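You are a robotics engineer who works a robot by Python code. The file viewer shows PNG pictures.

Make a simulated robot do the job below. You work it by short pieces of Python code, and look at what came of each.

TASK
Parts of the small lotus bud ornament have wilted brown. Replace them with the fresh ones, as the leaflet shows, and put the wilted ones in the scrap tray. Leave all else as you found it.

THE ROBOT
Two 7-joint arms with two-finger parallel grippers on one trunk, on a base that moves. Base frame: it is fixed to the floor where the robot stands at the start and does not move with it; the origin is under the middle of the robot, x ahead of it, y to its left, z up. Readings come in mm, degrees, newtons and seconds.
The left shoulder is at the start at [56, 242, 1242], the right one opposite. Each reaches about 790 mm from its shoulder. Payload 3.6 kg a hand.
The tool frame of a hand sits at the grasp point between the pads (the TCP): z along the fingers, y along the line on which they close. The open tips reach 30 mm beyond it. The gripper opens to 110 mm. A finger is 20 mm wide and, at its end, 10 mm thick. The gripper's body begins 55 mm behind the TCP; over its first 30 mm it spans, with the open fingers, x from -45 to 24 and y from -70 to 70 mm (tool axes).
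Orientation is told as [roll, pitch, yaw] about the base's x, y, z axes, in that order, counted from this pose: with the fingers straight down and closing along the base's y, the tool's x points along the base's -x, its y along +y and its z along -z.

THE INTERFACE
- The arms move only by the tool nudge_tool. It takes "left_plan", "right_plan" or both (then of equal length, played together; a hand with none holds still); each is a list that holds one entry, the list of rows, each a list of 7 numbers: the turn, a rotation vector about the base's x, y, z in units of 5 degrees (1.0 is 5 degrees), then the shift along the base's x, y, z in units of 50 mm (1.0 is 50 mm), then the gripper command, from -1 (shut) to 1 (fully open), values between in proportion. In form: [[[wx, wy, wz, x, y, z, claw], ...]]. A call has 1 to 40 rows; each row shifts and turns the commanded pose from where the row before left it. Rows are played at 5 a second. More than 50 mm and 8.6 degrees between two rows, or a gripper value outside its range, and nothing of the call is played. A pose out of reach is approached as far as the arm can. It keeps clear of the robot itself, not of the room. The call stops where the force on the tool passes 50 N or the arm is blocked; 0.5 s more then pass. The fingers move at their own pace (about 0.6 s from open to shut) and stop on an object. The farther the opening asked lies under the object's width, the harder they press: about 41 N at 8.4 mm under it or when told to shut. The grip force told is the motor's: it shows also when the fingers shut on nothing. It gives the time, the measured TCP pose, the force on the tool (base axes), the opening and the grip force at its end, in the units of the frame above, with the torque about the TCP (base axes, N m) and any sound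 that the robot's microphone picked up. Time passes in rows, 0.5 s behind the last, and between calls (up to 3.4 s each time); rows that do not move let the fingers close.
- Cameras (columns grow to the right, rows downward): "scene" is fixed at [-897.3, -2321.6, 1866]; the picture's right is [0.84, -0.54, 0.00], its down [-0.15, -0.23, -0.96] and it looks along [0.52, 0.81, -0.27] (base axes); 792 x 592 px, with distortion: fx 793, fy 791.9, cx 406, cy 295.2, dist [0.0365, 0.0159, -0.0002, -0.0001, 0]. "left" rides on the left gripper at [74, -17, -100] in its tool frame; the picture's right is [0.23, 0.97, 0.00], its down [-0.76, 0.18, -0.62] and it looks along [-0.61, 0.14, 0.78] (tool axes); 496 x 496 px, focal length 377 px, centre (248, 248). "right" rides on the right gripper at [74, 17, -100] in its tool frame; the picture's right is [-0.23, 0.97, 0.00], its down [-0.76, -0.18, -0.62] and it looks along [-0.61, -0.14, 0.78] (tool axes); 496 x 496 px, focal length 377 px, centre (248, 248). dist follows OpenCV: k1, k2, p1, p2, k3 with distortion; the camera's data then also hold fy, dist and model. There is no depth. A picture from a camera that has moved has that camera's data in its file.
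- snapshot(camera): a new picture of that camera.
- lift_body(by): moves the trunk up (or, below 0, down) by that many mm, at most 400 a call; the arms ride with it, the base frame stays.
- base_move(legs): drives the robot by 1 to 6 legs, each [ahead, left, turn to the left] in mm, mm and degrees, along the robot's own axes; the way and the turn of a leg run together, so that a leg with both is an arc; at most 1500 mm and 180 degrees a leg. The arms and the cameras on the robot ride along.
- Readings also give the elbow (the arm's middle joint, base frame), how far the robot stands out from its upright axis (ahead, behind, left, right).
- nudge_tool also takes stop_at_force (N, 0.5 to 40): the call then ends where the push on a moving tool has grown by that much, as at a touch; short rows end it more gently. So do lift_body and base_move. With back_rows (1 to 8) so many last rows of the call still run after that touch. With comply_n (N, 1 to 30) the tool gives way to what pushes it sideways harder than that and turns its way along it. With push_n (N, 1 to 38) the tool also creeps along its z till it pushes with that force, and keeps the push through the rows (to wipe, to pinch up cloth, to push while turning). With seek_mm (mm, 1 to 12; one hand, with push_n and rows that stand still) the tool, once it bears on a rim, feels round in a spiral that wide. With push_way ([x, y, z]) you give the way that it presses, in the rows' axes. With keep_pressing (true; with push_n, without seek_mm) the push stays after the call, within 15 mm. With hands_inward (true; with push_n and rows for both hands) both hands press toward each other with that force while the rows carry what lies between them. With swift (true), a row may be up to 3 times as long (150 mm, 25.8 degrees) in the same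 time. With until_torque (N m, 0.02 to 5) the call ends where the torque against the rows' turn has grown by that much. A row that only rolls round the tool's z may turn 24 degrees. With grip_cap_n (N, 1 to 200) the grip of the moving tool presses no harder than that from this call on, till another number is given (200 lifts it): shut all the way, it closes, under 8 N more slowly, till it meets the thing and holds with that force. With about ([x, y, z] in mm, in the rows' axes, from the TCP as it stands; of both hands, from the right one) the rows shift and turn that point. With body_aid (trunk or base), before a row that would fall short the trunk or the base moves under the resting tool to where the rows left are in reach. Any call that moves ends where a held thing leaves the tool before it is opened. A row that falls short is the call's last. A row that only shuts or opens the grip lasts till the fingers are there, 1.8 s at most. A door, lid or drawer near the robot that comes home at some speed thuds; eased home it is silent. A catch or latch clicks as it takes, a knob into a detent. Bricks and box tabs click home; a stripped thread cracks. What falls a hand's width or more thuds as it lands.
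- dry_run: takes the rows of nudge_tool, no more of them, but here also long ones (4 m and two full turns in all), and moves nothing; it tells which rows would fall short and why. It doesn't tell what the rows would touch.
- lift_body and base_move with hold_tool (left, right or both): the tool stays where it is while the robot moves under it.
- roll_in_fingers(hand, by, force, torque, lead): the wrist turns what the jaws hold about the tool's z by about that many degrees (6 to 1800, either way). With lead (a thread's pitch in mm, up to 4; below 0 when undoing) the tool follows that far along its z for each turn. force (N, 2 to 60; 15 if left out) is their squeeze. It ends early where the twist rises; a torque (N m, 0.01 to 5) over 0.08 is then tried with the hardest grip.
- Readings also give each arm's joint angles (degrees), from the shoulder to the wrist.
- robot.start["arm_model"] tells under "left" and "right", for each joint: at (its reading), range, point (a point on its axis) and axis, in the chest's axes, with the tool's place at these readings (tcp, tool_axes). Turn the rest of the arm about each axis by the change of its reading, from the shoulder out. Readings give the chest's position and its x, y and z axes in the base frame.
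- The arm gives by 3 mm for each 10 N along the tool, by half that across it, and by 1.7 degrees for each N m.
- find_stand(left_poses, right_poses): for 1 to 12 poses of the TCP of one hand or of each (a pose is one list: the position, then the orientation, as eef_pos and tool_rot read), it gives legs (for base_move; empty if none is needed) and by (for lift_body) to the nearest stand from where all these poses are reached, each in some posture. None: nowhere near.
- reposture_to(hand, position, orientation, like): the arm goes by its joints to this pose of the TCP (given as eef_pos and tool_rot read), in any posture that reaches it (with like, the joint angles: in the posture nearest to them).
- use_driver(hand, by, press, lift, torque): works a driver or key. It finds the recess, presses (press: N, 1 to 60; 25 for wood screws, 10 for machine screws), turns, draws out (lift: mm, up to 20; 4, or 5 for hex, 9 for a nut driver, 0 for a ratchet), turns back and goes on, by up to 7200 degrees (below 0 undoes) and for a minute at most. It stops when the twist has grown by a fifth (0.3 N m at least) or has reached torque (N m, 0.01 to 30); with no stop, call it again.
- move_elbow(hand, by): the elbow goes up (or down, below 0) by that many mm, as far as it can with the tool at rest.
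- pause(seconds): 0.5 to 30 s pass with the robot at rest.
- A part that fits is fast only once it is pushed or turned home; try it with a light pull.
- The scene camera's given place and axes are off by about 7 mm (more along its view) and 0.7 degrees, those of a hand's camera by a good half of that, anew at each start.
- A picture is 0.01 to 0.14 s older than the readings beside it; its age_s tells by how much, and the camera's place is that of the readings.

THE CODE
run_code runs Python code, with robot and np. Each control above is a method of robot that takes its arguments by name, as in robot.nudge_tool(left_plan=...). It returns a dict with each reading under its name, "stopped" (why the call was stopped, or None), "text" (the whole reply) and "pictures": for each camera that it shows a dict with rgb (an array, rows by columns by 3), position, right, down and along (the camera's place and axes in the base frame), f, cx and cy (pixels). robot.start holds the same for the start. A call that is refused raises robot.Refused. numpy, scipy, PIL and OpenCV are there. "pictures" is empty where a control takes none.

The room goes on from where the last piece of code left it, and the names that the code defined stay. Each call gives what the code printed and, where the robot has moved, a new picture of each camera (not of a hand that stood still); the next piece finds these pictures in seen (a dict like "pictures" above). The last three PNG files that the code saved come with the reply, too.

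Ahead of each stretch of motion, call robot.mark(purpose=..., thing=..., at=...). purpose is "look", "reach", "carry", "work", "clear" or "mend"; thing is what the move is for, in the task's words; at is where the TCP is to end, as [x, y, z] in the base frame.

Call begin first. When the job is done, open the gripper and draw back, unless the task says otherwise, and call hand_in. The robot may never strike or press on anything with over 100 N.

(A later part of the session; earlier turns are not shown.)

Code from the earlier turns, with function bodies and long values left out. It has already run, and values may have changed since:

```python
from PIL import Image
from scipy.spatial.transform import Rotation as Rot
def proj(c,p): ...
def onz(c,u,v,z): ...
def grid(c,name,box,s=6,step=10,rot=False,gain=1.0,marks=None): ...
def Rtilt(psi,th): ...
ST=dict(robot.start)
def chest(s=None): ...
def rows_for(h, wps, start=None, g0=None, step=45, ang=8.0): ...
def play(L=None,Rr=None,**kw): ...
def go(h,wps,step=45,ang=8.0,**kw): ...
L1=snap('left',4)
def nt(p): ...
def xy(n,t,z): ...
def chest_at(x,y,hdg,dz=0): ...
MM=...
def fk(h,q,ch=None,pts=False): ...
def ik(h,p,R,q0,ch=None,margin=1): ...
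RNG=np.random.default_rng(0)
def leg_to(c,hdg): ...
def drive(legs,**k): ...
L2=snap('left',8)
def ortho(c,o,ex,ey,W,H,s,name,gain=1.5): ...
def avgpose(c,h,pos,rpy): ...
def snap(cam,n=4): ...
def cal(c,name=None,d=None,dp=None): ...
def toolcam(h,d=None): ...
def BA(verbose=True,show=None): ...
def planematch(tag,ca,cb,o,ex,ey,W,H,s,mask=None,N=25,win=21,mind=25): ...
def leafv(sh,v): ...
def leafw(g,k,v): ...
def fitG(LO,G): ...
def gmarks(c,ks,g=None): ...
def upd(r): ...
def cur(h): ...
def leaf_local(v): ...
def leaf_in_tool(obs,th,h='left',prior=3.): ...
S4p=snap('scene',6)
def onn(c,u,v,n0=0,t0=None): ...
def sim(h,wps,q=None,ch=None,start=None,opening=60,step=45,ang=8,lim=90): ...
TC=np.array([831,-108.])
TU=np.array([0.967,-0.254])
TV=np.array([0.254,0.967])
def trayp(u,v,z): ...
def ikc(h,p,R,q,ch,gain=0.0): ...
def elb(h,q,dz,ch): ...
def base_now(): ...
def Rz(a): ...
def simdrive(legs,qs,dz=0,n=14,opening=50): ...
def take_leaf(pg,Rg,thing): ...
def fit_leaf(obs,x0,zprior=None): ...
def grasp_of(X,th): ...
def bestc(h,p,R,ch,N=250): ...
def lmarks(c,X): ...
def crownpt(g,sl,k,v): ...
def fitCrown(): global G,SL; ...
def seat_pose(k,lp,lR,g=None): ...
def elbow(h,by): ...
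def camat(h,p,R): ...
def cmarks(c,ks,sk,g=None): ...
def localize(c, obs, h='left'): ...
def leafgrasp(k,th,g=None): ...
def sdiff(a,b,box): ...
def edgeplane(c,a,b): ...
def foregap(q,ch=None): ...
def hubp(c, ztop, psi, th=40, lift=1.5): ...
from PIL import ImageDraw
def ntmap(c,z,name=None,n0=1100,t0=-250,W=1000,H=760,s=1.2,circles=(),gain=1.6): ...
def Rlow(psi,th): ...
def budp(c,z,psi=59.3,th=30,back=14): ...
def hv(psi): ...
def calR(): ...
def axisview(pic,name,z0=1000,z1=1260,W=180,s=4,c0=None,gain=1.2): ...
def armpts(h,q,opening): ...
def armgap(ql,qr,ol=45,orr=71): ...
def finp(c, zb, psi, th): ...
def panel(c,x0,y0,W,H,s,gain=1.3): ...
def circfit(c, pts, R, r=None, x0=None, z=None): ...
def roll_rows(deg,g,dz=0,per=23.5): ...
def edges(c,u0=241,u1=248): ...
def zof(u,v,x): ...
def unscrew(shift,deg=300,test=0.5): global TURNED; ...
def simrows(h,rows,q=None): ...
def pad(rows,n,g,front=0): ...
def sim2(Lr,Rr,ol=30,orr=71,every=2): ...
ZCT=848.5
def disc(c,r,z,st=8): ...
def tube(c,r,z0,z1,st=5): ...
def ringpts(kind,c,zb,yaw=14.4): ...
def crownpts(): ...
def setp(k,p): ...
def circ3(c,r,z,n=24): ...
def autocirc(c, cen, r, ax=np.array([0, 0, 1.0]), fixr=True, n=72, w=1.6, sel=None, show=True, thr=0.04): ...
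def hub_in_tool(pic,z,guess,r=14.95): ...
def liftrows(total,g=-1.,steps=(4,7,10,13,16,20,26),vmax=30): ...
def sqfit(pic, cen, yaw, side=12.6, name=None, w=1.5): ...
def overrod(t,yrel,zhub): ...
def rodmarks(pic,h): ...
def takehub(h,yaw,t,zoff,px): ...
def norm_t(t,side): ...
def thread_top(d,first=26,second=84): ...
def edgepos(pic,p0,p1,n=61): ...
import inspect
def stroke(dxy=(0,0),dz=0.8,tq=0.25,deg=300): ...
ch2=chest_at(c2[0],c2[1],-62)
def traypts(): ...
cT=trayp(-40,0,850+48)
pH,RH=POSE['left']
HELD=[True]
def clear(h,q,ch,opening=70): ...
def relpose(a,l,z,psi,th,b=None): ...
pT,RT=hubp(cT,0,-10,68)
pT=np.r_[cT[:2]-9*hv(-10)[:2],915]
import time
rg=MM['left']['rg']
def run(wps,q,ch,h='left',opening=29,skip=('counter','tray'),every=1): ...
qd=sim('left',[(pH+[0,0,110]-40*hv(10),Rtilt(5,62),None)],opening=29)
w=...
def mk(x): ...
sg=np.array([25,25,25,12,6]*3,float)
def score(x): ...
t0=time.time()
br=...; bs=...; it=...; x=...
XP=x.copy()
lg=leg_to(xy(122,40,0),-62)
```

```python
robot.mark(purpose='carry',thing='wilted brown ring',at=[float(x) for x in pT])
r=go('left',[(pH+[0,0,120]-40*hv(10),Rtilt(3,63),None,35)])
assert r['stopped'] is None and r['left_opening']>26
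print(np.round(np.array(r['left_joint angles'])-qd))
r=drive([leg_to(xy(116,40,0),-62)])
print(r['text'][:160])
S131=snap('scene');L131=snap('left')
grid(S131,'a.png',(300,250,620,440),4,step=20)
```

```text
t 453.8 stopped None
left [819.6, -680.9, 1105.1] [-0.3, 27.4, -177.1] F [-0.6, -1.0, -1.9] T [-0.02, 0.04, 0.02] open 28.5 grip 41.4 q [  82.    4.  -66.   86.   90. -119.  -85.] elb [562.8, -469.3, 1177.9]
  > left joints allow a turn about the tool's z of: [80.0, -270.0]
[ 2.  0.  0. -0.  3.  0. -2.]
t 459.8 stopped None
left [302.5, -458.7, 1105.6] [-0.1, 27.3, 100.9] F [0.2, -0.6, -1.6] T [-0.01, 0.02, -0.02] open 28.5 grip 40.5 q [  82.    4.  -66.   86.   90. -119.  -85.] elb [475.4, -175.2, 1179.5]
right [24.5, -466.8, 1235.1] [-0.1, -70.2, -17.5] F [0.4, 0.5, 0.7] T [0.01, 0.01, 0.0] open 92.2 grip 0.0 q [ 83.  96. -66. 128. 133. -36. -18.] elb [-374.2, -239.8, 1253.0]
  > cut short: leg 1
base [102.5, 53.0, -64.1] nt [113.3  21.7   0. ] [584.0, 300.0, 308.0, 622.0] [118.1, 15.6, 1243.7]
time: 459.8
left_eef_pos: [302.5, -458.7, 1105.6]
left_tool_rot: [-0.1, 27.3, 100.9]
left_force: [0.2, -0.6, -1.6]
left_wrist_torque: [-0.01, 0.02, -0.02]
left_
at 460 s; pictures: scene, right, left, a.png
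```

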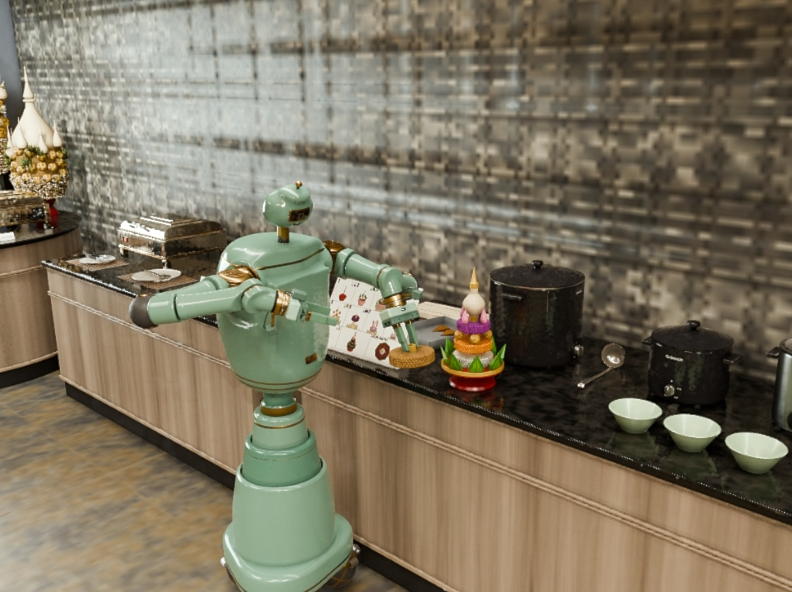

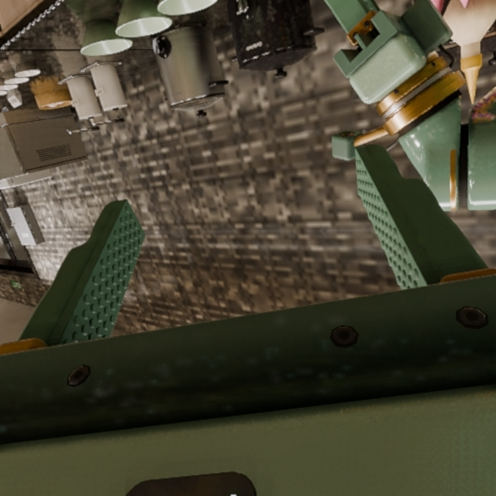

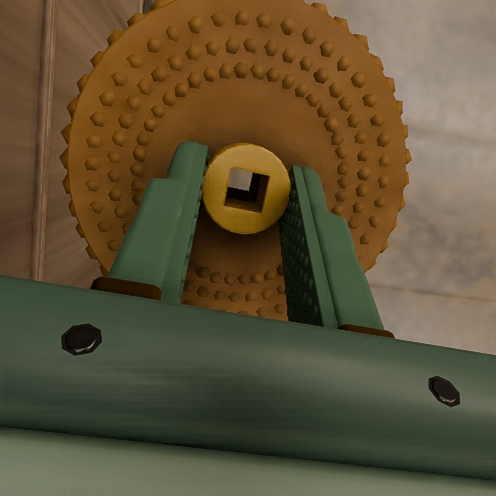

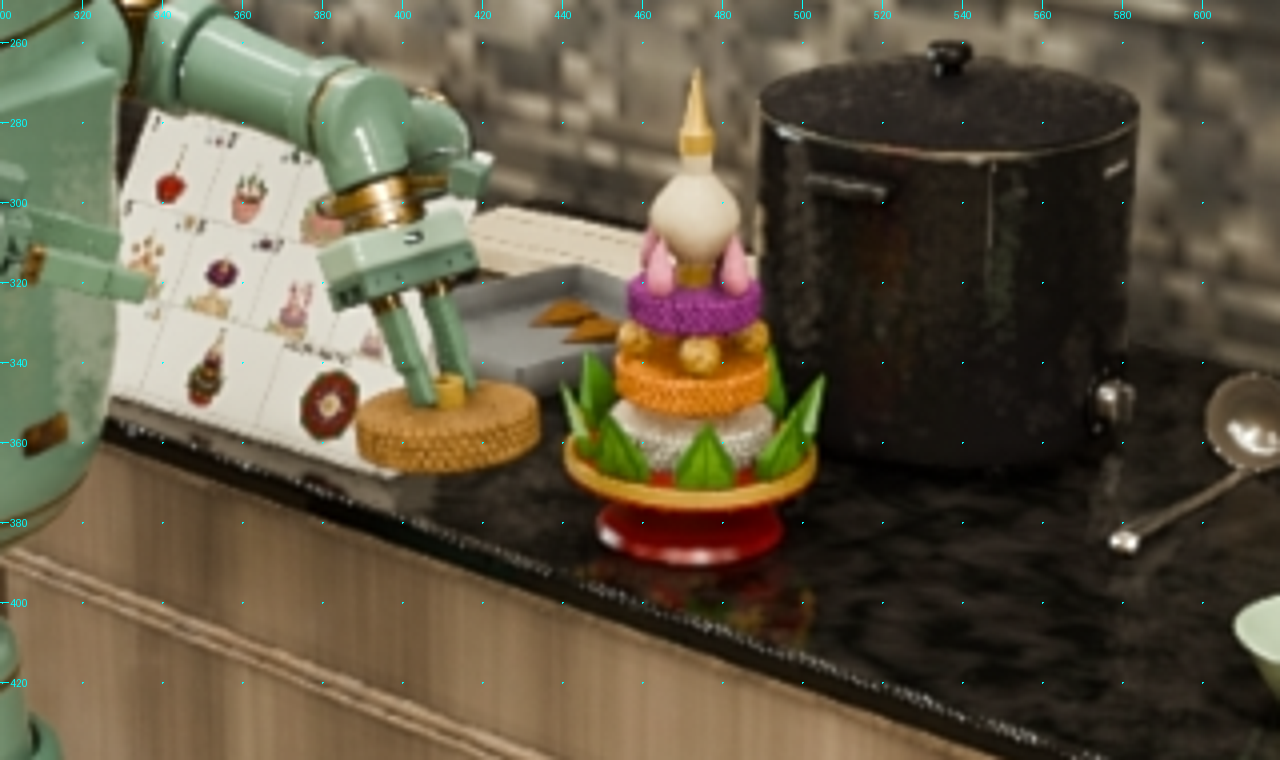

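```python
print('\n'.join(l for l in r['text'].split('\n') if not l.startswith(('left_','right_'))))
Image.fromarray(np.hstack([S4p['rgb'][255:405,430:520],S131['rgb'][255:405,430:520]])).resize((1080,900),Image.BICUBIC).save('a.png')
qd=np.array(ST['left_joint angles'],float);ch2=chest()
x=XP.copy();bs,br=score(x);print(bs,br);t0=time.time();it=0
while time.time()-t0<40:
    y=x+0.7*sg*RNG.normal(size=15)*(RNG.random(15)<0.4);s,res=score(y);it+=1
    if s>bs: x,bs,br=y,s,res
print(it,np.round(x).tolist(),bs,br);XP2=x.copy()
sim('left',mk(x),opening=29,lim=90)
rows=rows_for('left',mk(x));print([armgap(a[0],np.array(ST['right_joint angles'],float),29,92)[0] for a in simrows('left',rows)][:8])
```

```text
time: 459.8
trunk travel left (down, up): [-357.0, 406.0]
robot x, y, heading: [102.5, 53.0, -64.1]
stands out: [584.0, 300.0, 308.0, 622.0]
chest position: [118.1, 15.6, 1243.7]
chest axes: [[0.4349, -0.8947, -0.1022], [0.8994, 0.4371, 0.0004], [0.0443, -0.0921, 0.9948]]
cut short: leg 1
28.494726643709498 (array([ 101.7,  120.1, -121.5,  109. ,   74.3,  -61.2, -106.8]), (31.24049716366794, 'leaflet', 'fore'), np.float64(16.40124373505671), np.float64(1.0251206396464e-12), 27, np.float64(18.2308065619803))
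162 [364.0, -358.0, 1262.0, -32.0, 62.0, 665.0, -322.0, 1252.0, -77.0, 57.0, 774.0, -186.0, 1160.0, -61.0, 73.0] 54.409323053778024 (array([  72.2,  113.9, -106.7,  109. ,   71.7,  -45.2, -100.2]), (52.25594219392677, 'leaflet', 'fore'), np.float64(15.672301433091832), np.float64(7.694369410834529e-13), 29, np.float64(21.80944774169579))
[ 364. -358. 1262.] 7 r q [ 127.   40.  -87.  120.  148. -139.  -18.] err 0.0 dq 15 E [ 570. -188. 1376.] {}
[ 665. -322. 1252.] 7 r q [  78.   89.  -39.  103.  131. -108. -143.] err 0.0 dq 22 E [ 672.   26. 1257.] {'pot': (80, 'ring'), 'rod': (63, 'ring'), 'purple': (90, 'ring'), 'bud': (60, 'ring'), 'finial': (54, 'ring')}
[ 774. -186. 1160.] 5 r q [  72.  112.  -58.   99.  132.  -98. -156.] err 0.0 dq 6 E [ 642.  128. 1294.] {'leaflet': (59, 'ring'), 'pot': (71, 'ring')}
[ 784.  -94. 1025.] 7 r q [  70.  124.  -87.  116.   93.  -62. -109.] err 0.0 dq 9 E [ 607.  181. 1311.] {'leaflet': (72, 'hand'), 'tray': (74, 'ring')}
[784. -94. 915.] 3 r q [  72.  114. -107.  109.   72.  -45. -100.] err 0.0 dq 7 E [ 636.  145. 1275.] {'leaflet': (52, 'fore'), 'counter': (4, 'ring'), 'tray': (6, 'ring')}
[178, 196, 219, 245, 274, 305, 338, 383]
at 460 s; pictures: a.png
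```

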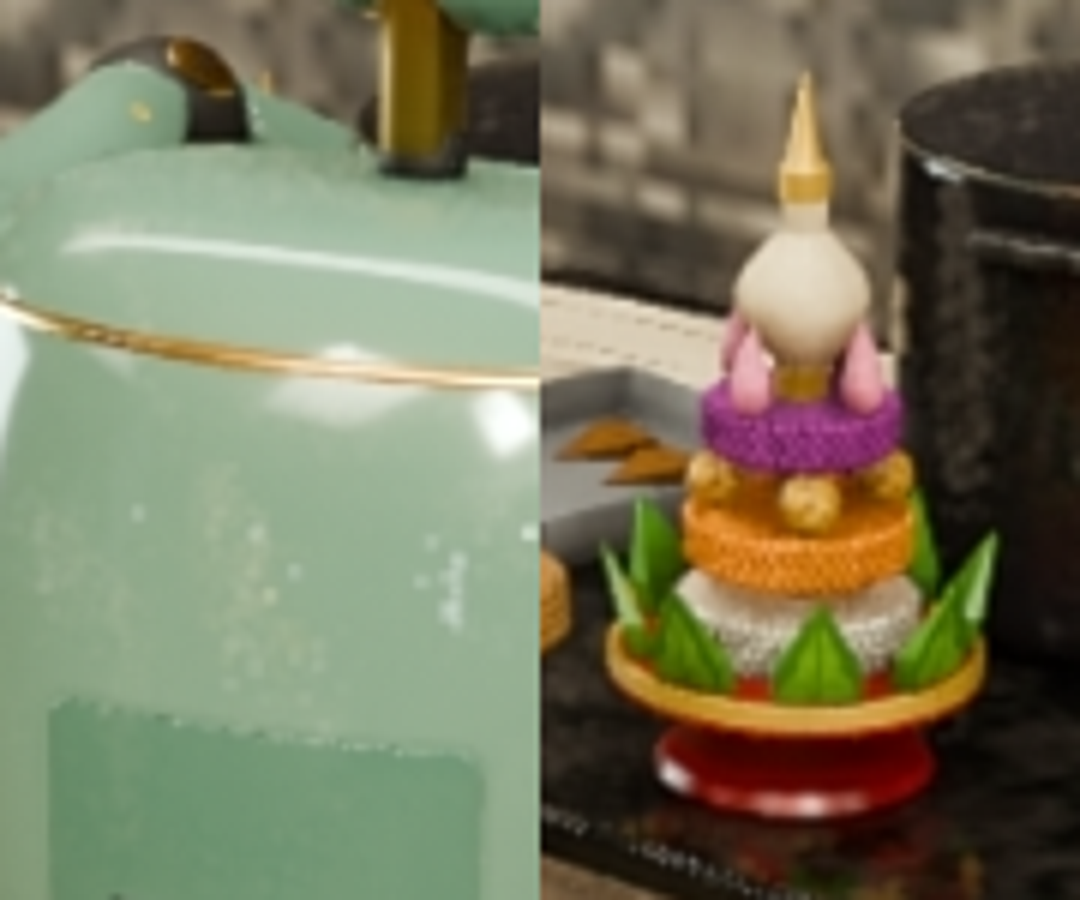

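```python
Image.fromarray(np.hstack([robot.start['pictures']['scene']['rgb'][255:405,430:520],S131['rgb'][255:405,430:520]])).resize((1080,900),Image.BICUBIC).save('a.png')
RT=Rtilt(-20,68);pT=np.r_[cT[:2]-9*hv(-20)[:2],915]
def mk(x):
    return [(xy(x[0],x[1],x[2]),Rtilt(x[3],x[4]),None),(xy(x[5],x[6],x[7]),Rtilt(x[8],x[9]),None),(xy(x[10],x[11],x[12]),Rtilt(x[13],x[14]),None),(pT+[0,0,110],RT,None),(pT,RT,None)]
def score(x):
    if min(x[4],x[9],x[14])<40: return -1e3,None
    res=run(mk(x),qd,ch2);q,cm,mg,em,n,dq=res
    tv=np.abs(np.diff([-79,x[3],x[8],x[13],-20])).sum()-59+np.abs(np.diff([63,x[4],x[9],x[14],68])).sum()-5
    return min(cm[0],50)+0.6*min(mg,15)-5*em-0.3*n-0.5*max(0,q[0]-80)-0.15*tv,res
x=np.array([375,-358,1230,-55,60, 665,-290,1255,-50,58, 785,-186,1165,-40,64.]);bs,br=score(x);print(bs,br);t0=time.time();it=0
while time.time()-t0<50:
    y=x+0.6*sg*RNG.normal(size=15)*(RNG.random(15)<0.35);s,res=score(y);it+=1
    if s>bs: x,bs,br=y,s,res
print(it,np.round(x).tolist(),bs,br);XP3=x.copy()
sim('left',mk(x),opening=29,lim=90)
```

```text
30.490254430787168 (array([  95.5,  119.8, -118.8,  107.7,   77.3,  -52.8, -121.4]), (39.72292684105223, 'leaflet', 'fore'), np.float64(13.050947161180375), np.float64(9.471007529312592e-13), 26, np.float64(10.881284617850383))
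225 [350.0, -345.0, 1265.0, -76.0, 62.0, 688.0, -278.0, 1227.0, -66.0, 67.0, 824.0, -198.0, 1158.0, -50.0, 67.0] 50.92733763908222 (array([  80. ,  116.3, -111.5,  107.7,   76. ,  -43.5, -118.3]), (52.224666945459674, 'leaflet', 'fore'), np.float64(15.764848561724818), np.float64(5.950935651109607e-13), 26, np.float64(10.318949261644434))
[ 350. -345. 1265.] 7 r q [ 107.   47.  -60.  127.  142. -133.  -64.] err 0.0 dq 10 E [ 603. -186. 1302.] {}
[ 688. -278. 1227.] 8 r q [  79.   94.  -44.  105.  135. -118. -130.] err 0.0 dq 10 E [ 669.   48. 1262.] {'leaflet': (58, 'ring'), 'pot': (81, 'ring'), 'purple': (88, 'ring'), 'bud': (80, 'ring'), 'finial': (85, 'ring')}
[ 824. -198. 1158.] 4 r q [  79.  107.  -62.   90.  124.  -94. -153.] err 0.0 dq 8 E [ 651.  113. 1276.] {'leaflet': (65, 'ring'), 'pot': (71, 'ring')}
[ 785.  -92. 1025.] 4 r q [  76.  126.  -90.  114.   96.  -61. -124.] err 0.0 dq 10 E [ 602.  193. 1296.] {'leaflet': (70, 'hand'), 'tray': (74, 'ring')}
[785. -92. 915.] 3 r q [  80.  116. -112.  108.   76.  -44. -118.] err 0.0 dq 7 E [ 629.  161. 1263.] {'leaflet': (52, 'fore'), 'counter': (4, 'ring'), 'tray': (6, 'ring')}
at 460 s; pictures: a.png
```

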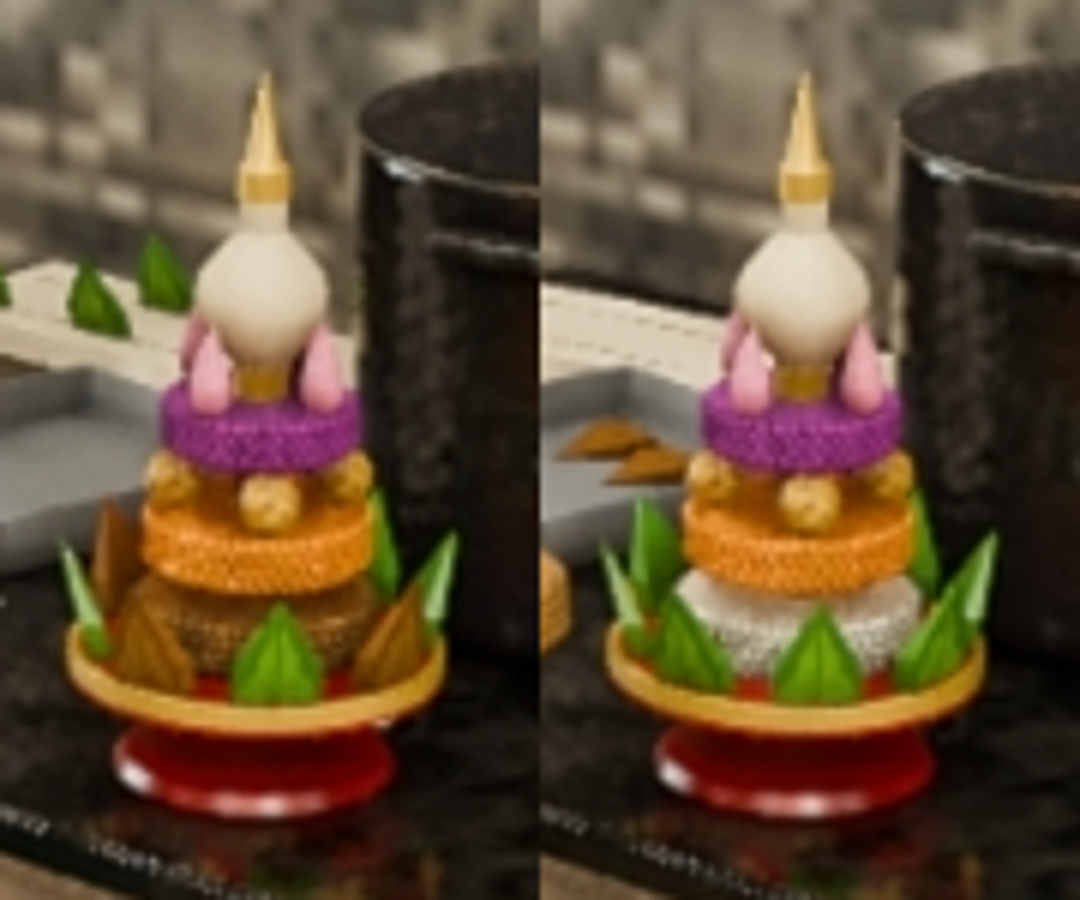

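```python
W=mk(XP3)
robot.mark(purpose='carry',thing='wilted brown ring',at=[float(x) for x in pT])
r=go('left',W[:2])
assert r['stopped'] is None
q,cm,mg,em,n,dq=run(W[2:],np.array(r['left_joint angles'],float),chest());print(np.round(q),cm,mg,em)
if cm[0]>40 and em<1:
    r=go('left',W[2:3])
L132=snap('left');S132=snap('scene')
sim('left',W[3:],opening=29,lim=90)
ntmap_sig=inspect.getsource(ntmap);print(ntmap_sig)
```

```text
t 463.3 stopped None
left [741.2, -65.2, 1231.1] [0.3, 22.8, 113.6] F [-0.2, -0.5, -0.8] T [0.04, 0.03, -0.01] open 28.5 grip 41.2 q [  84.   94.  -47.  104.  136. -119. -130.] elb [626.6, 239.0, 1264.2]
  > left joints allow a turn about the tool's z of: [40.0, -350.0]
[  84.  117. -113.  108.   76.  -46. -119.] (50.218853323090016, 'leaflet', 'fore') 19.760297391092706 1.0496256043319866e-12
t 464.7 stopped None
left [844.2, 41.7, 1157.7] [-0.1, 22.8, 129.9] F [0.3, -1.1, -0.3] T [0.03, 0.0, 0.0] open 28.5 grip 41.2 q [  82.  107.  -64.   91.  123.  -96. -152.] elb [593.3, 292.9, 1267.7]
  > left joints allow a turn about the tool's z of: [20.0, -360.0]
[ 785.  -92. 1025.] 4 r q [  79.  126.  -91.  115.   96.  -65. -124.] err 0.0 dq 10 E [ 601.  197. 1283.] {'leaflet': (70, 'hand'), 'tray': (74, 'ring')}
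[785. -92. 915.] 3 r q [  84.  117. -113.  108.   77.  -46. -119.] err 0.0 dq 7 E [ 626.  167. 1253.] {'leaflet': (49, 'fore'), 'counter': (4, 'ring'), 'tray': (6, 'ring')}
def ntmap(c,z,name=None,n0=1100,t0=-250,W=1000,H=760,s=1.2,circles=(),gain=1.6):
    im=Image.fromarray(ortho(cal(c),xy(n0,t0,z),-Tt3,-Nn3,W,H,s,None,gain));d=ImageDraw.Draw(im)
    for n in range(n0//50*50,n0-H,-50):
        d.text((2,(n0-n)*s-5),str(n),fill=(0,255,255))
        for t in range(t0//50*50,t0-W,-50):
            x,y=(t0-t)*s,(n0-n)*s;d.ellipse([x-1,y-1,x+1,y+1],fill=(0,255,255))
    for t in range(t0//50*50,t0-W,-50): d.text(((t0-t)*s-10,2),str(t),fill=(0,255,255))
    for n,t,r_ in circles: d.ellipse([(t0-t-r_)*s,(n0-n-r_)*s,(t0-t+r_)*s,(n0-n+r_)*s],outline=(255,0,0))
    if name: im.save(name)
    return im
at 465 s; pictures: scene, left
```

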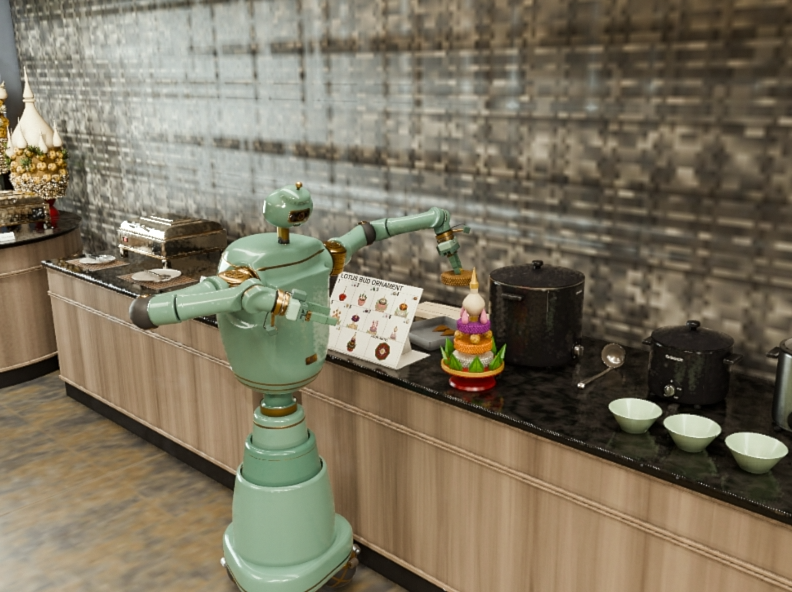

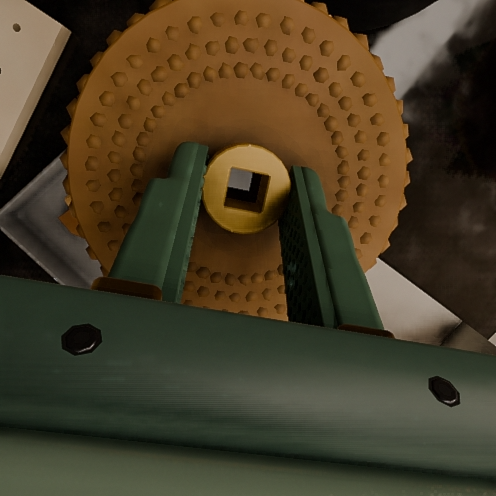

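```python
names=sorted([k for k in globals() if k[0]=='L' and k[1:].isdigit() and isinstance(globals()[k],dict) and 'tp' in globals()[k]],key=lambda s:int(s[1:]))
print([(k,np.round(nt(globals()[k]['tp'])).astype(int).tolist()) for k in names if nt(globals()[k]['tp'])[0]>650 and nt(globals()[k]['tp'])[1]>-330])
tp_=traypts();top=tp_[tp_[:,2]>880]
grid(L132,'a.png',(0,0,496,380),2.4,step=50,gain=1.5,marks=np.array([proj(cal(L132),p) for p in top]))
grid(S132,'b.png',(390,290,480,365),12,step=10,marks=np.array([proj(cal(S132),p) for p in top[::3]]))
```

```text
[('L10', [827, -235, 1129]), ('L11', [920, -73, 923]), ('L12', [897, -78, 987]), ('L16', [1020, 51, 963]), ('L17', [1062, 49, 905]), ('L18', [1063, 48, 904]), ('L19', [1039, 49, 904]), ('L20', [1009, 51, 905]), ('L21', [997, 51, 961]), ('L30', [893, -183, 989]), ('L31', [972, 158, 981]), ('L32', [990, 161, 968]), ('L38', [1043, 45, 948]), ('L39', [1082, 49, 901]), ('L40', [1052, 48, 967]), ('L132', [822, -200, 1157])]
at 465 s; pictures: a.png, b.png
```

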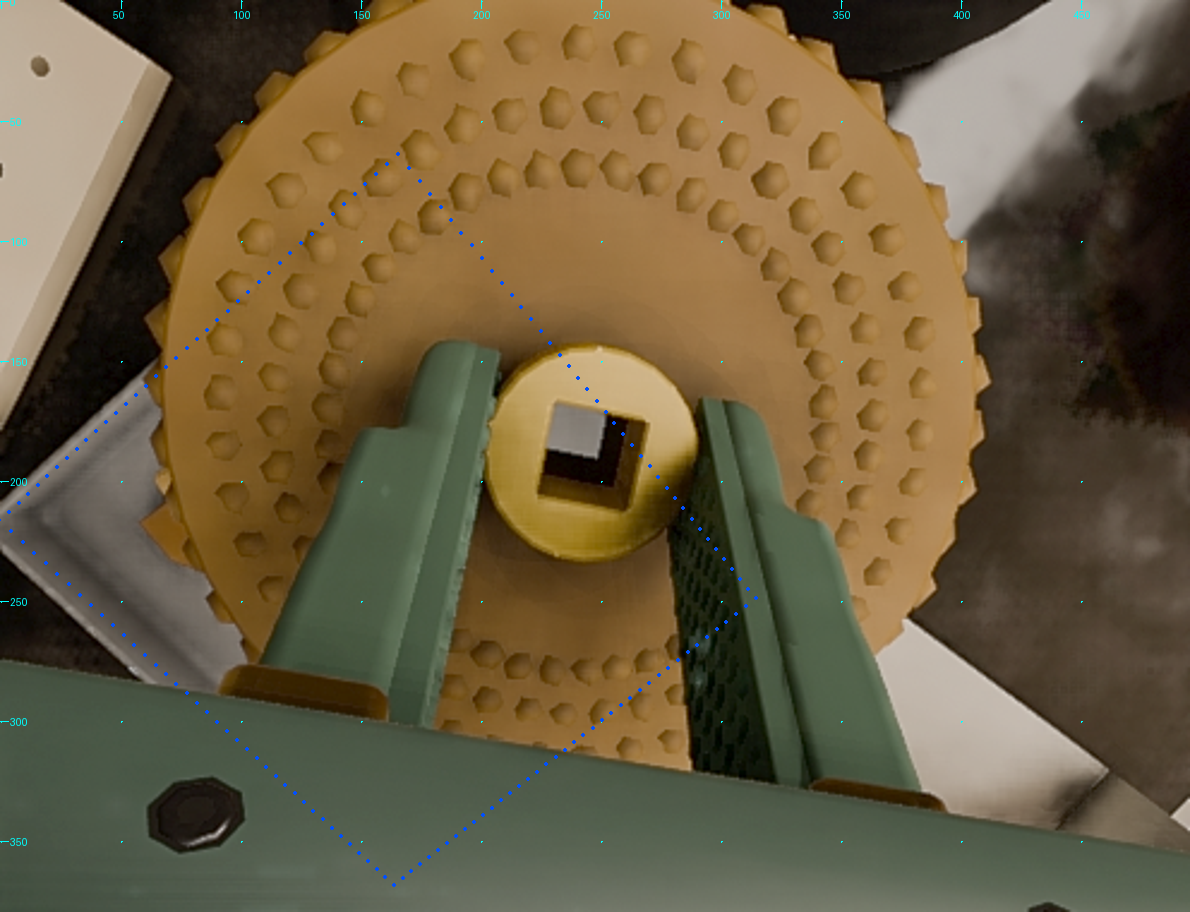

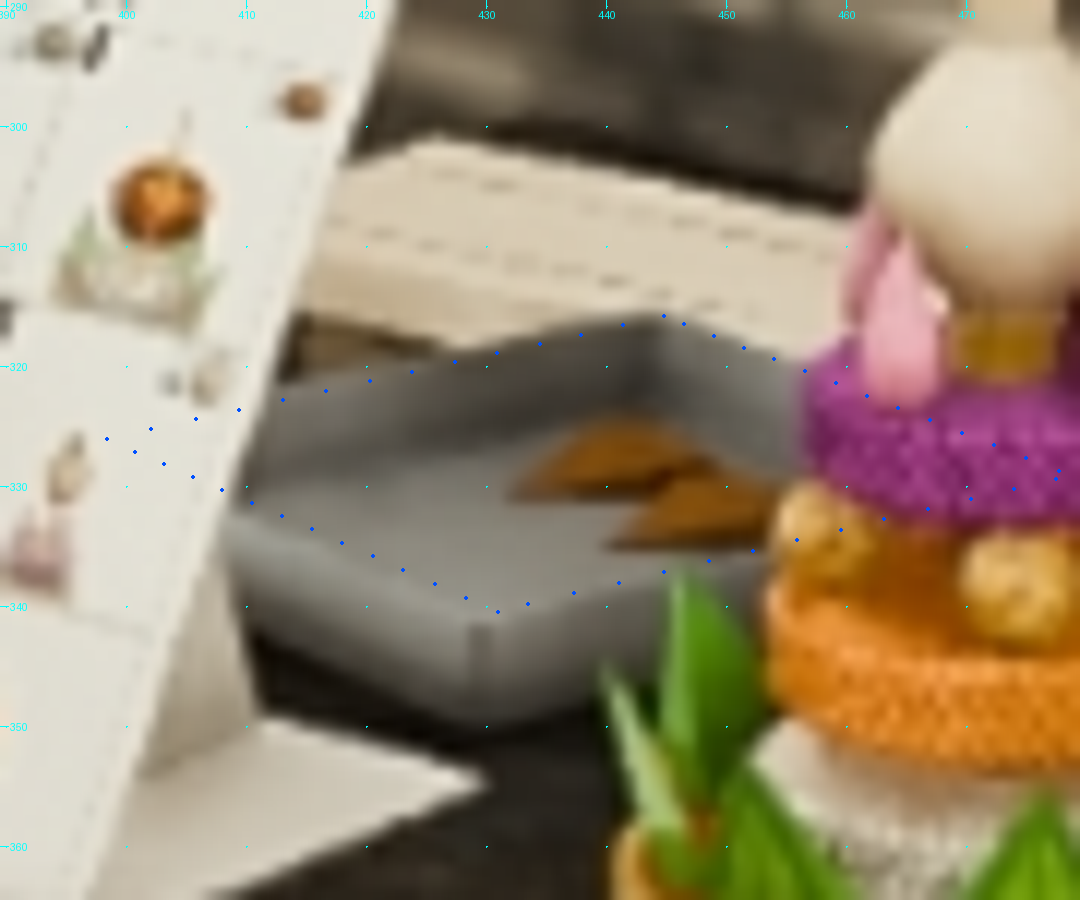

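```python
def traymap(c,z,s=2.2,circ=None):
    o=trayp(150,150,z);ex=(trayp(0,0,z)-trayp(0,1,z));ey=(trayp(0,0,z)-trayp(1,0,z))
    im=Image.fromarray(ortho(cal(c),o,ex,ey,300,300,s,None,1.5));d=ImageDraw.Draw(im)
    for u in range(-140,141,20):
        d.text((2,(150-u)*s-5),str(u),fill=(0,255,255));d.text(((150-u)*s-8,2),str(u),fill=(0,255,255))
        for v in range(-140,141,20): d.point(((150-v)*s,(150-u)*s),fill=(0,255,255))
    d.rectangle([41*s,34*s,259*s,266*s],outline=(0,0,255))
    if circ: d.ellipse([(150-circ[1]-70)*s,(150-circ[0]-70)*s,(150-circ[1]+70)*s,(150-circ[0]+70)*s],outline=(255,0,0))
    return np.array(im)
cands=[k for k in names if k in('L10','L12','L30')]
allp=[k for k in globals() if isinstance(globals()[k],dict) and 'tp' in globals()[k] and globals()[k].get('name')=='left' and 'rgb' in globals()[k]]
vis=[]
for k in allp:
    c=cal(globals()[k]);P_=[trayp(u,v,852) for u,v in((0,60),(0,-60),(0,0),(-80,0),(60,0))]
    uv=np.array([proj(c,p) for p in P_]);dep=np.array([(p-c['position'])@c['along'] for p in P_])
    ok=((uv[:,0]>0)&(uv[:,0]<496)&(uv[:,1]>0)&(uv[:,1]<280)&(dep>0)).sum()
    if ok>=3: vis.append((k,int(ok),round(dep.mean())))
print(vis)
Image.fromarray(np.hstack([traymap(globals()[k],852,circ=(-40,0)) for k in ('L10','L30')])).save('a.png')
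```

```text
[('L1', 5, 528), ('c', 5, 528), ('L2', 5, 611), ('L2c', 5, 611), ('L10', 4, 373), ('L132', 5, 421)]
at 465 s; pictures: a.png
```

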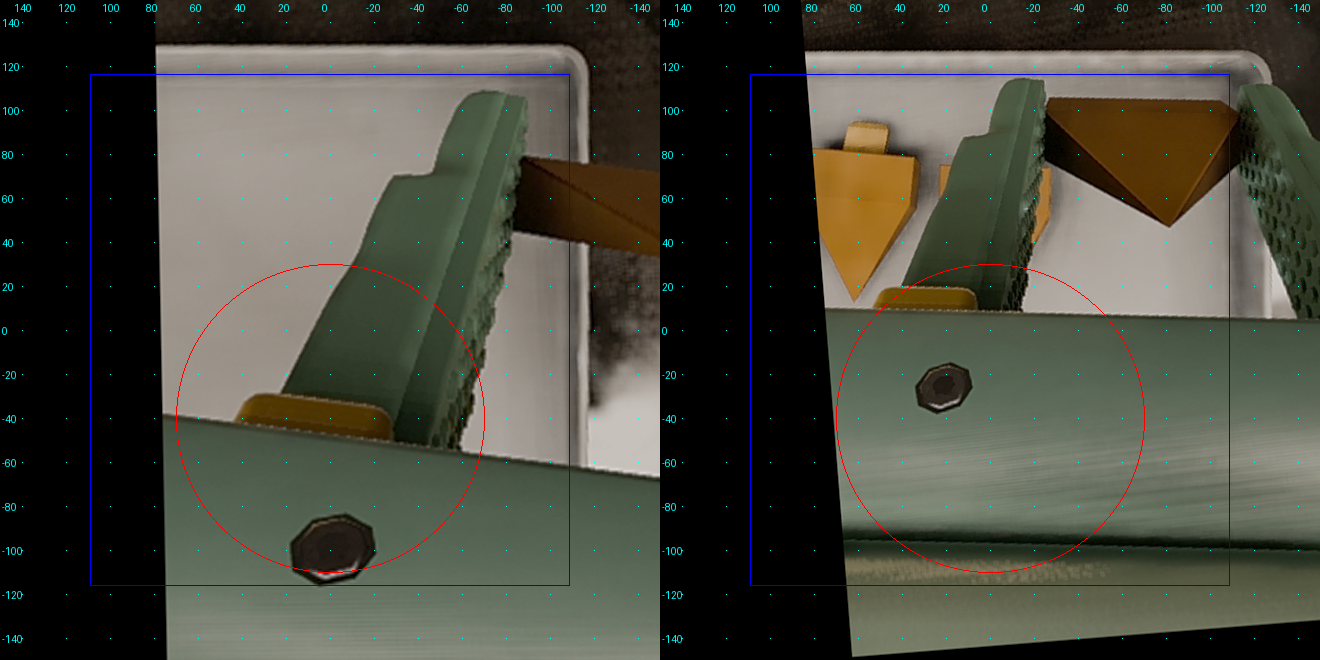

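```python
Image.fromarray(np.hstack([traymap(L1,886,circ=(-36,24)),traymap(L2,886,circ=(-36,24))])).save('a.png')
Image.fromarray(np.hstack([traymap(L1,852,circ=(-36,24)),traymap(L2,852,circ=(-36,24))])).save('b.png')
Image.fromarray(np.hstack([traymap(S132,853,circ=(-36,24)),traymap(L132,886,circ=(-36,24))])).save('c.png')
print(nt(cal(L1)['position']),nt(cal(L2)['position']))
```

```text
[ 546.4  -48.  1340.9] [ 448.6  -85.4 1411.7]
at 465 s; pictures: a.png, b.png, c.png
```

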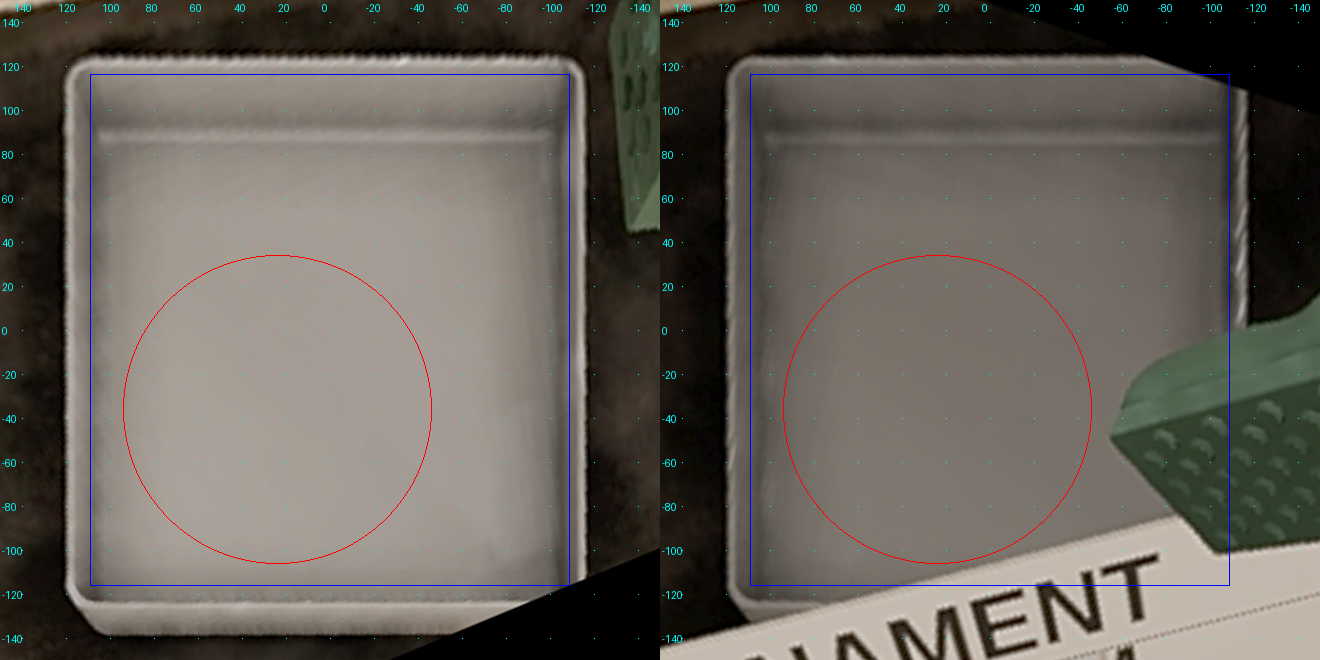

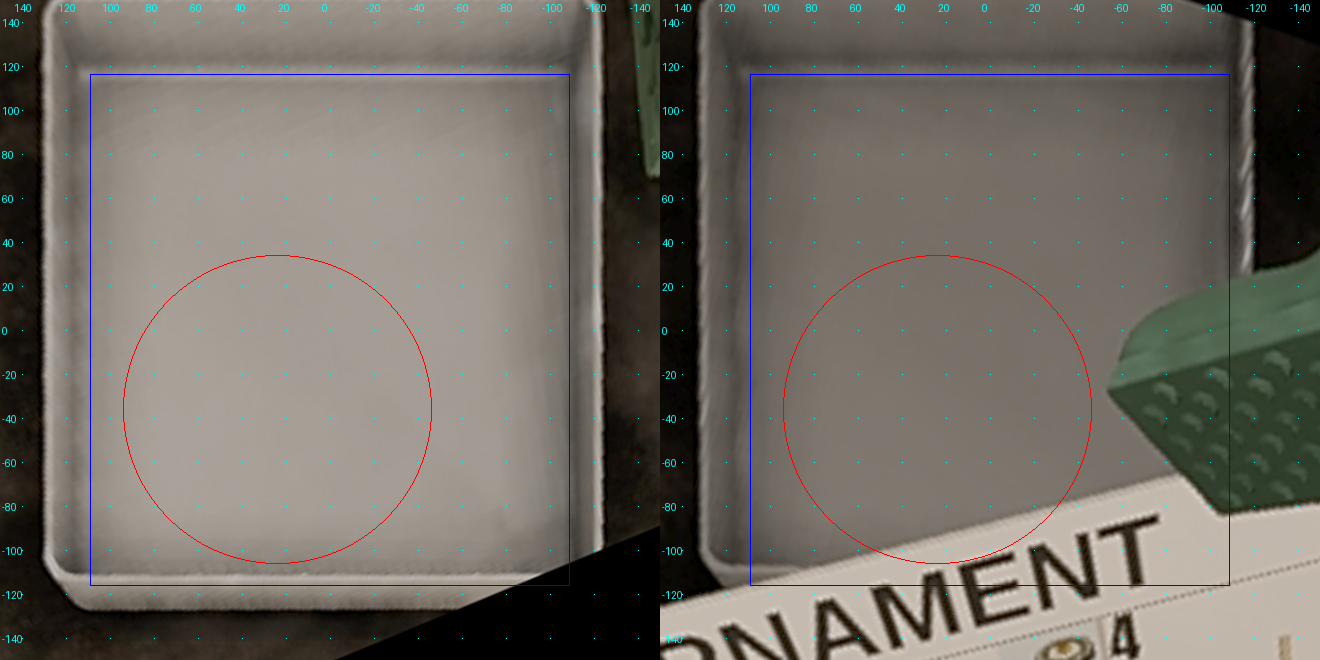

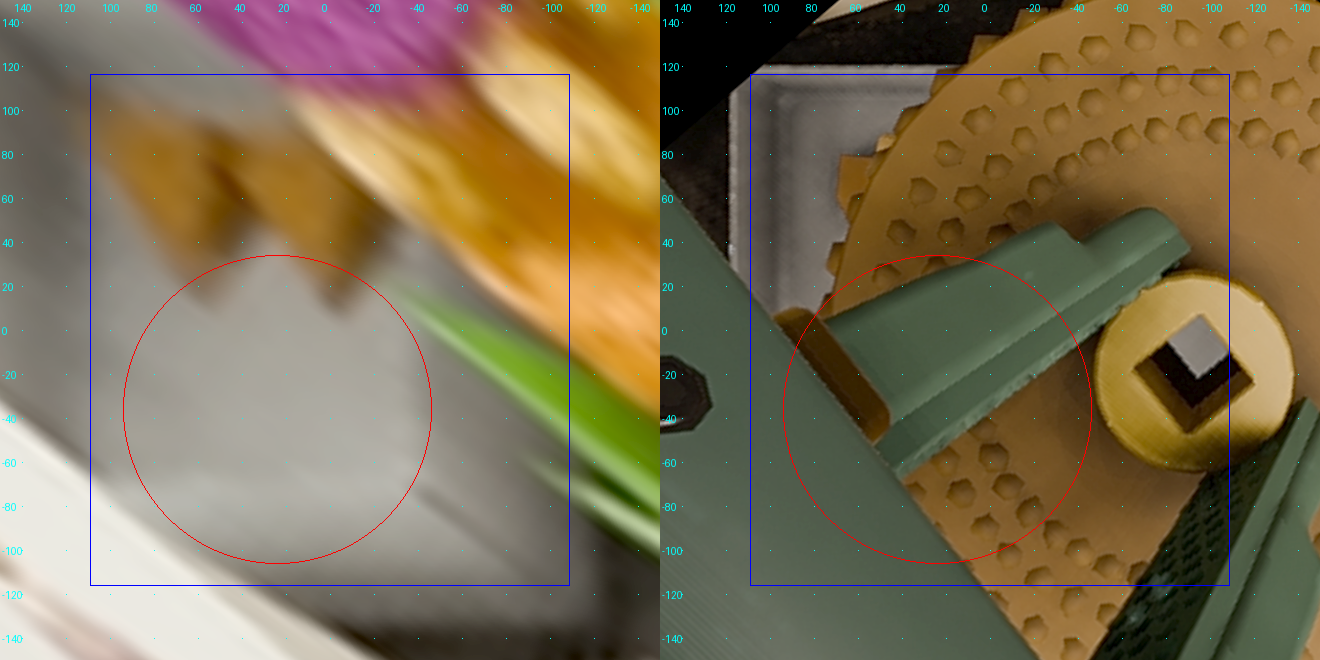

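```python
cT=trayp(-42,27,0);RT=Rtilt(-20,68.3);pT=np.r_[(cT-RT@[1.7,0.45,18.])[:2],915.5]
w=[(pT+[0,0,115],RT,None),(pT+[0,0,50],RT,None,25)]
sim('left',w+[(pT,RT,None)],opening=29,lim=90)
q,cm,mg,em,n,dq=run(w+[(pT,RT,None)],np.array(ST['left_joint angles'],float),chest());assert cm[0]>35 and em<1
robot.mark(purpose='carry',thing='wilted brown ring',at=[float(x) for x in pT])
r=go('left',w)
L133=snap('left');S133=snap('scene')
sim('left',[(pT,RT,None)],opening=29,lim=90)
grid(L133,'a.png',(0,0,496,380),2.4,step=50,gain=1.5,marks=np.array([proj(cal(L133),p) for p in top]))
grid(S133,'b.png',(320,210,500,380),6,step=10)
```

```text
[ 791.  -66. 1031.] 5 r q [  82.  130.  -92.  114.   99.  -66. -129.] err 0.0 dq 8 E [ 587.  214. 1281.] {'leaflet': (77, 'hand'), 'tray': (79, 'ring')}
[791. -66. 966.] 3 r q [  85.  126. -105.  111.   88.  -56. -128.] err 0.0 dq 4 E [ 600.  203. 1261.] {'leaflet': (66, 'fore'), 'counter': (54, 'ring'), 'tray': (15, 'ring')}
[791. -66. 916.] 2 r q [  88.  122. -115.  107.   80.  -47. -126.] err 0.0 dq 5 E [ 612.  189. 1245.] {'leaflet': (45, 'fore'), 'counter': (4, 'ring'), 'tray': (5, 'ring')}
t 466.8 stopped None
left [776.7, 158.0, 964.4] [-0.4, 21.6, 159.9] F [-0.5, 0.3, -1.6] T [0.02, 0.0, 0.01] open 28.5 grip 40.9 q [  88.  126. -106.  112.   87.  -57. -127.] elb [518.0, 366.6, 1256.4]
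  > left joints allow a turn about the tool's z of: [40.0, -300.0]
[791. -66. 916.] 2 r q [  91.  123. -117.  107.   80.  -49. -127.] err 0.0 dq 5 E [ 609.  191. 1240.] {'leaflet': (43, 'fore'), 'counter': (4, 'ring'), 'tray': (5, 'ring')}
at 467 s; pictures: scene, left, a.png, b.png
```

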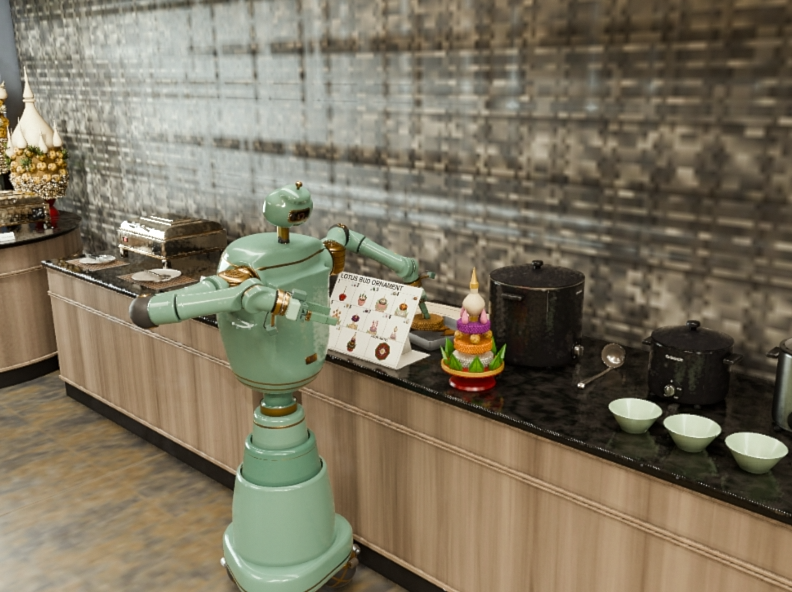

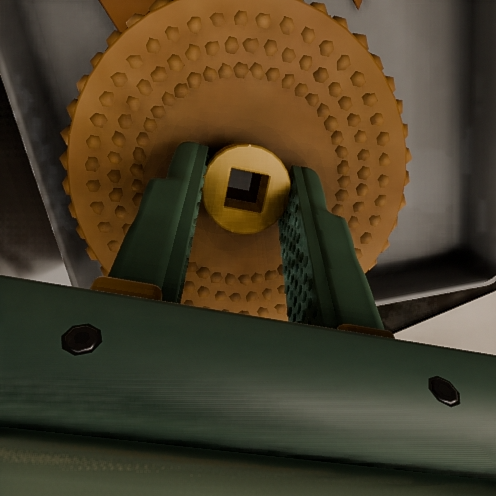

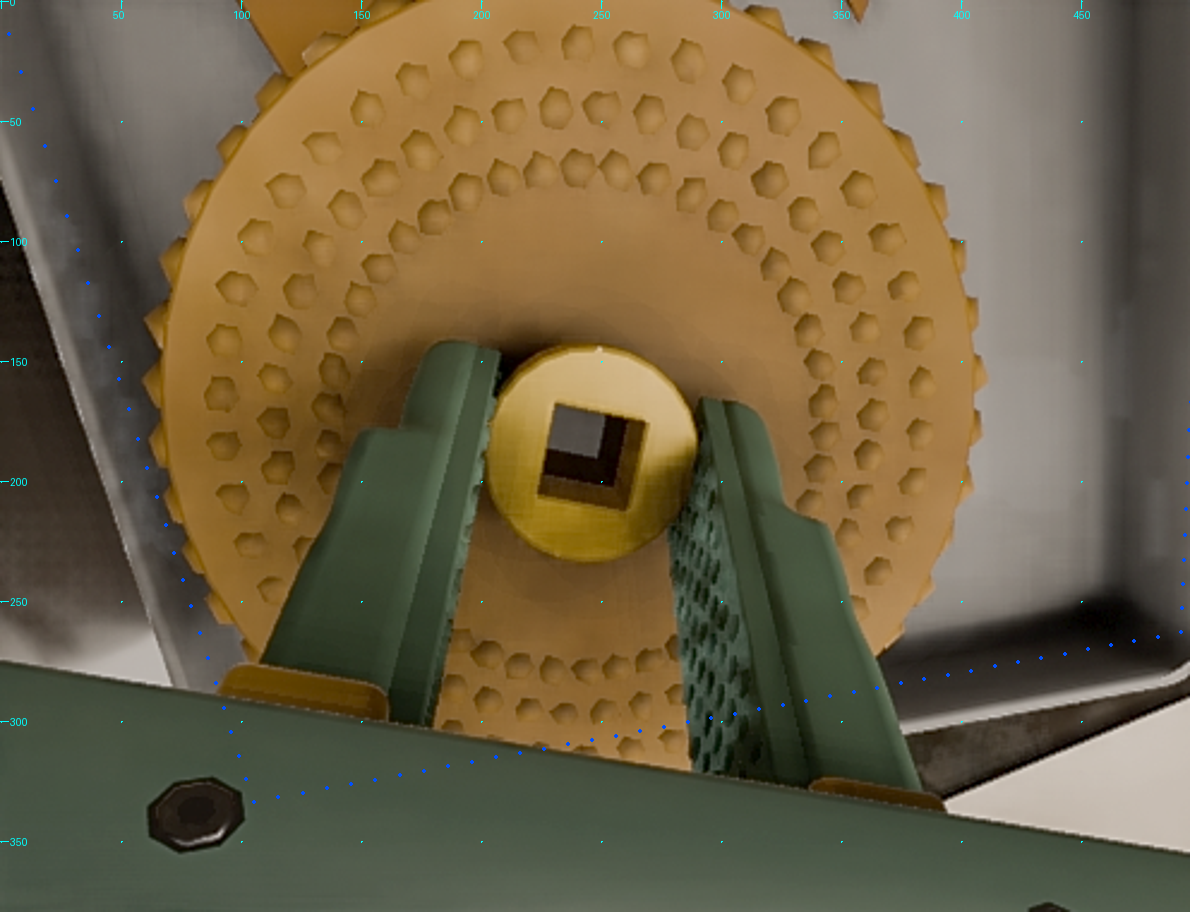

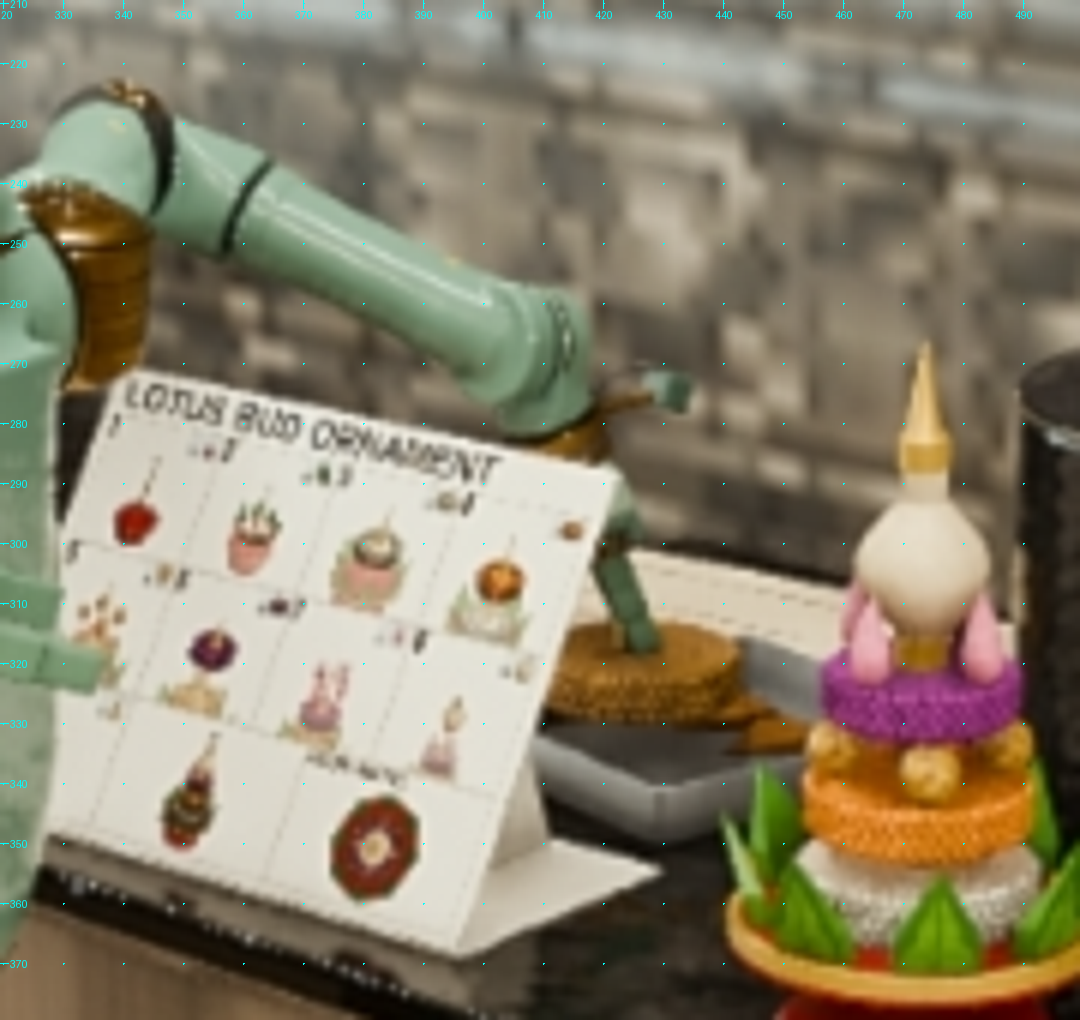

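```python
def uv_(p): d=nt(p)[:2]-TC;return np.round([d@TU,d@TV],1)
cc=cal(L133)
print('near floor edge',uv_(onz(cc,400,262,851)),uv_(onz(cc,440,252,851)),'rim',uv_(onz(cc,400,298,886)),'left rim',uv_(onz(cc,35,165,886)),'leaf tip',uv_(onz(cc,357,9,852)))
print('ring centre',uv_(L133['tp']+L133['tR']@[1.7,0.45,18.]))
rows=[[0,0,0,0,0,-d/50,-1.] for d in (5,)*8+(3,2.5,2,1.5,1.5,1.5,1.5)]
r=play(rows,None,stop_at_force=4)
L134=snap('left');S134=snap('scene')
grid(S134,'b.png',(380,270,500,380),8,step=10)
```

```text
near floor edge [-121.1  -72.7] [-119.2  -99.5] rim [-127.3  -55.9] left rim [-23.2 116.3] leaf tip [ 26.4 -54.3]
ring centre [-42.3  23.3]
t 469.6 stopped stopped in row 12 (left hand): the force on the tool changed by as much as was asked; the commanded pose now lies on the row's line, as far along as the tool got
left [779.0, 159.0, 921.6] [-0.4, 21.8, 159.8] F [-0.6, -0.4, -0.9] T [-0.03, -0.03, -0.05] open 28.5 grip 40.8 q [  90.  122. -115.  108.   80.  -50. -126.] elb [529.0, 354.2, 1243.4]
  > left joints allow a turn about the tool's z of: [50.0, -300.0]
  > stopped in row 12 (left hand): the force on the tool changed by as much as was asked; the commanded pose now lies on the row's line, as far along as the tool got
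at 470 s; pictures: scene, left, b.png
```

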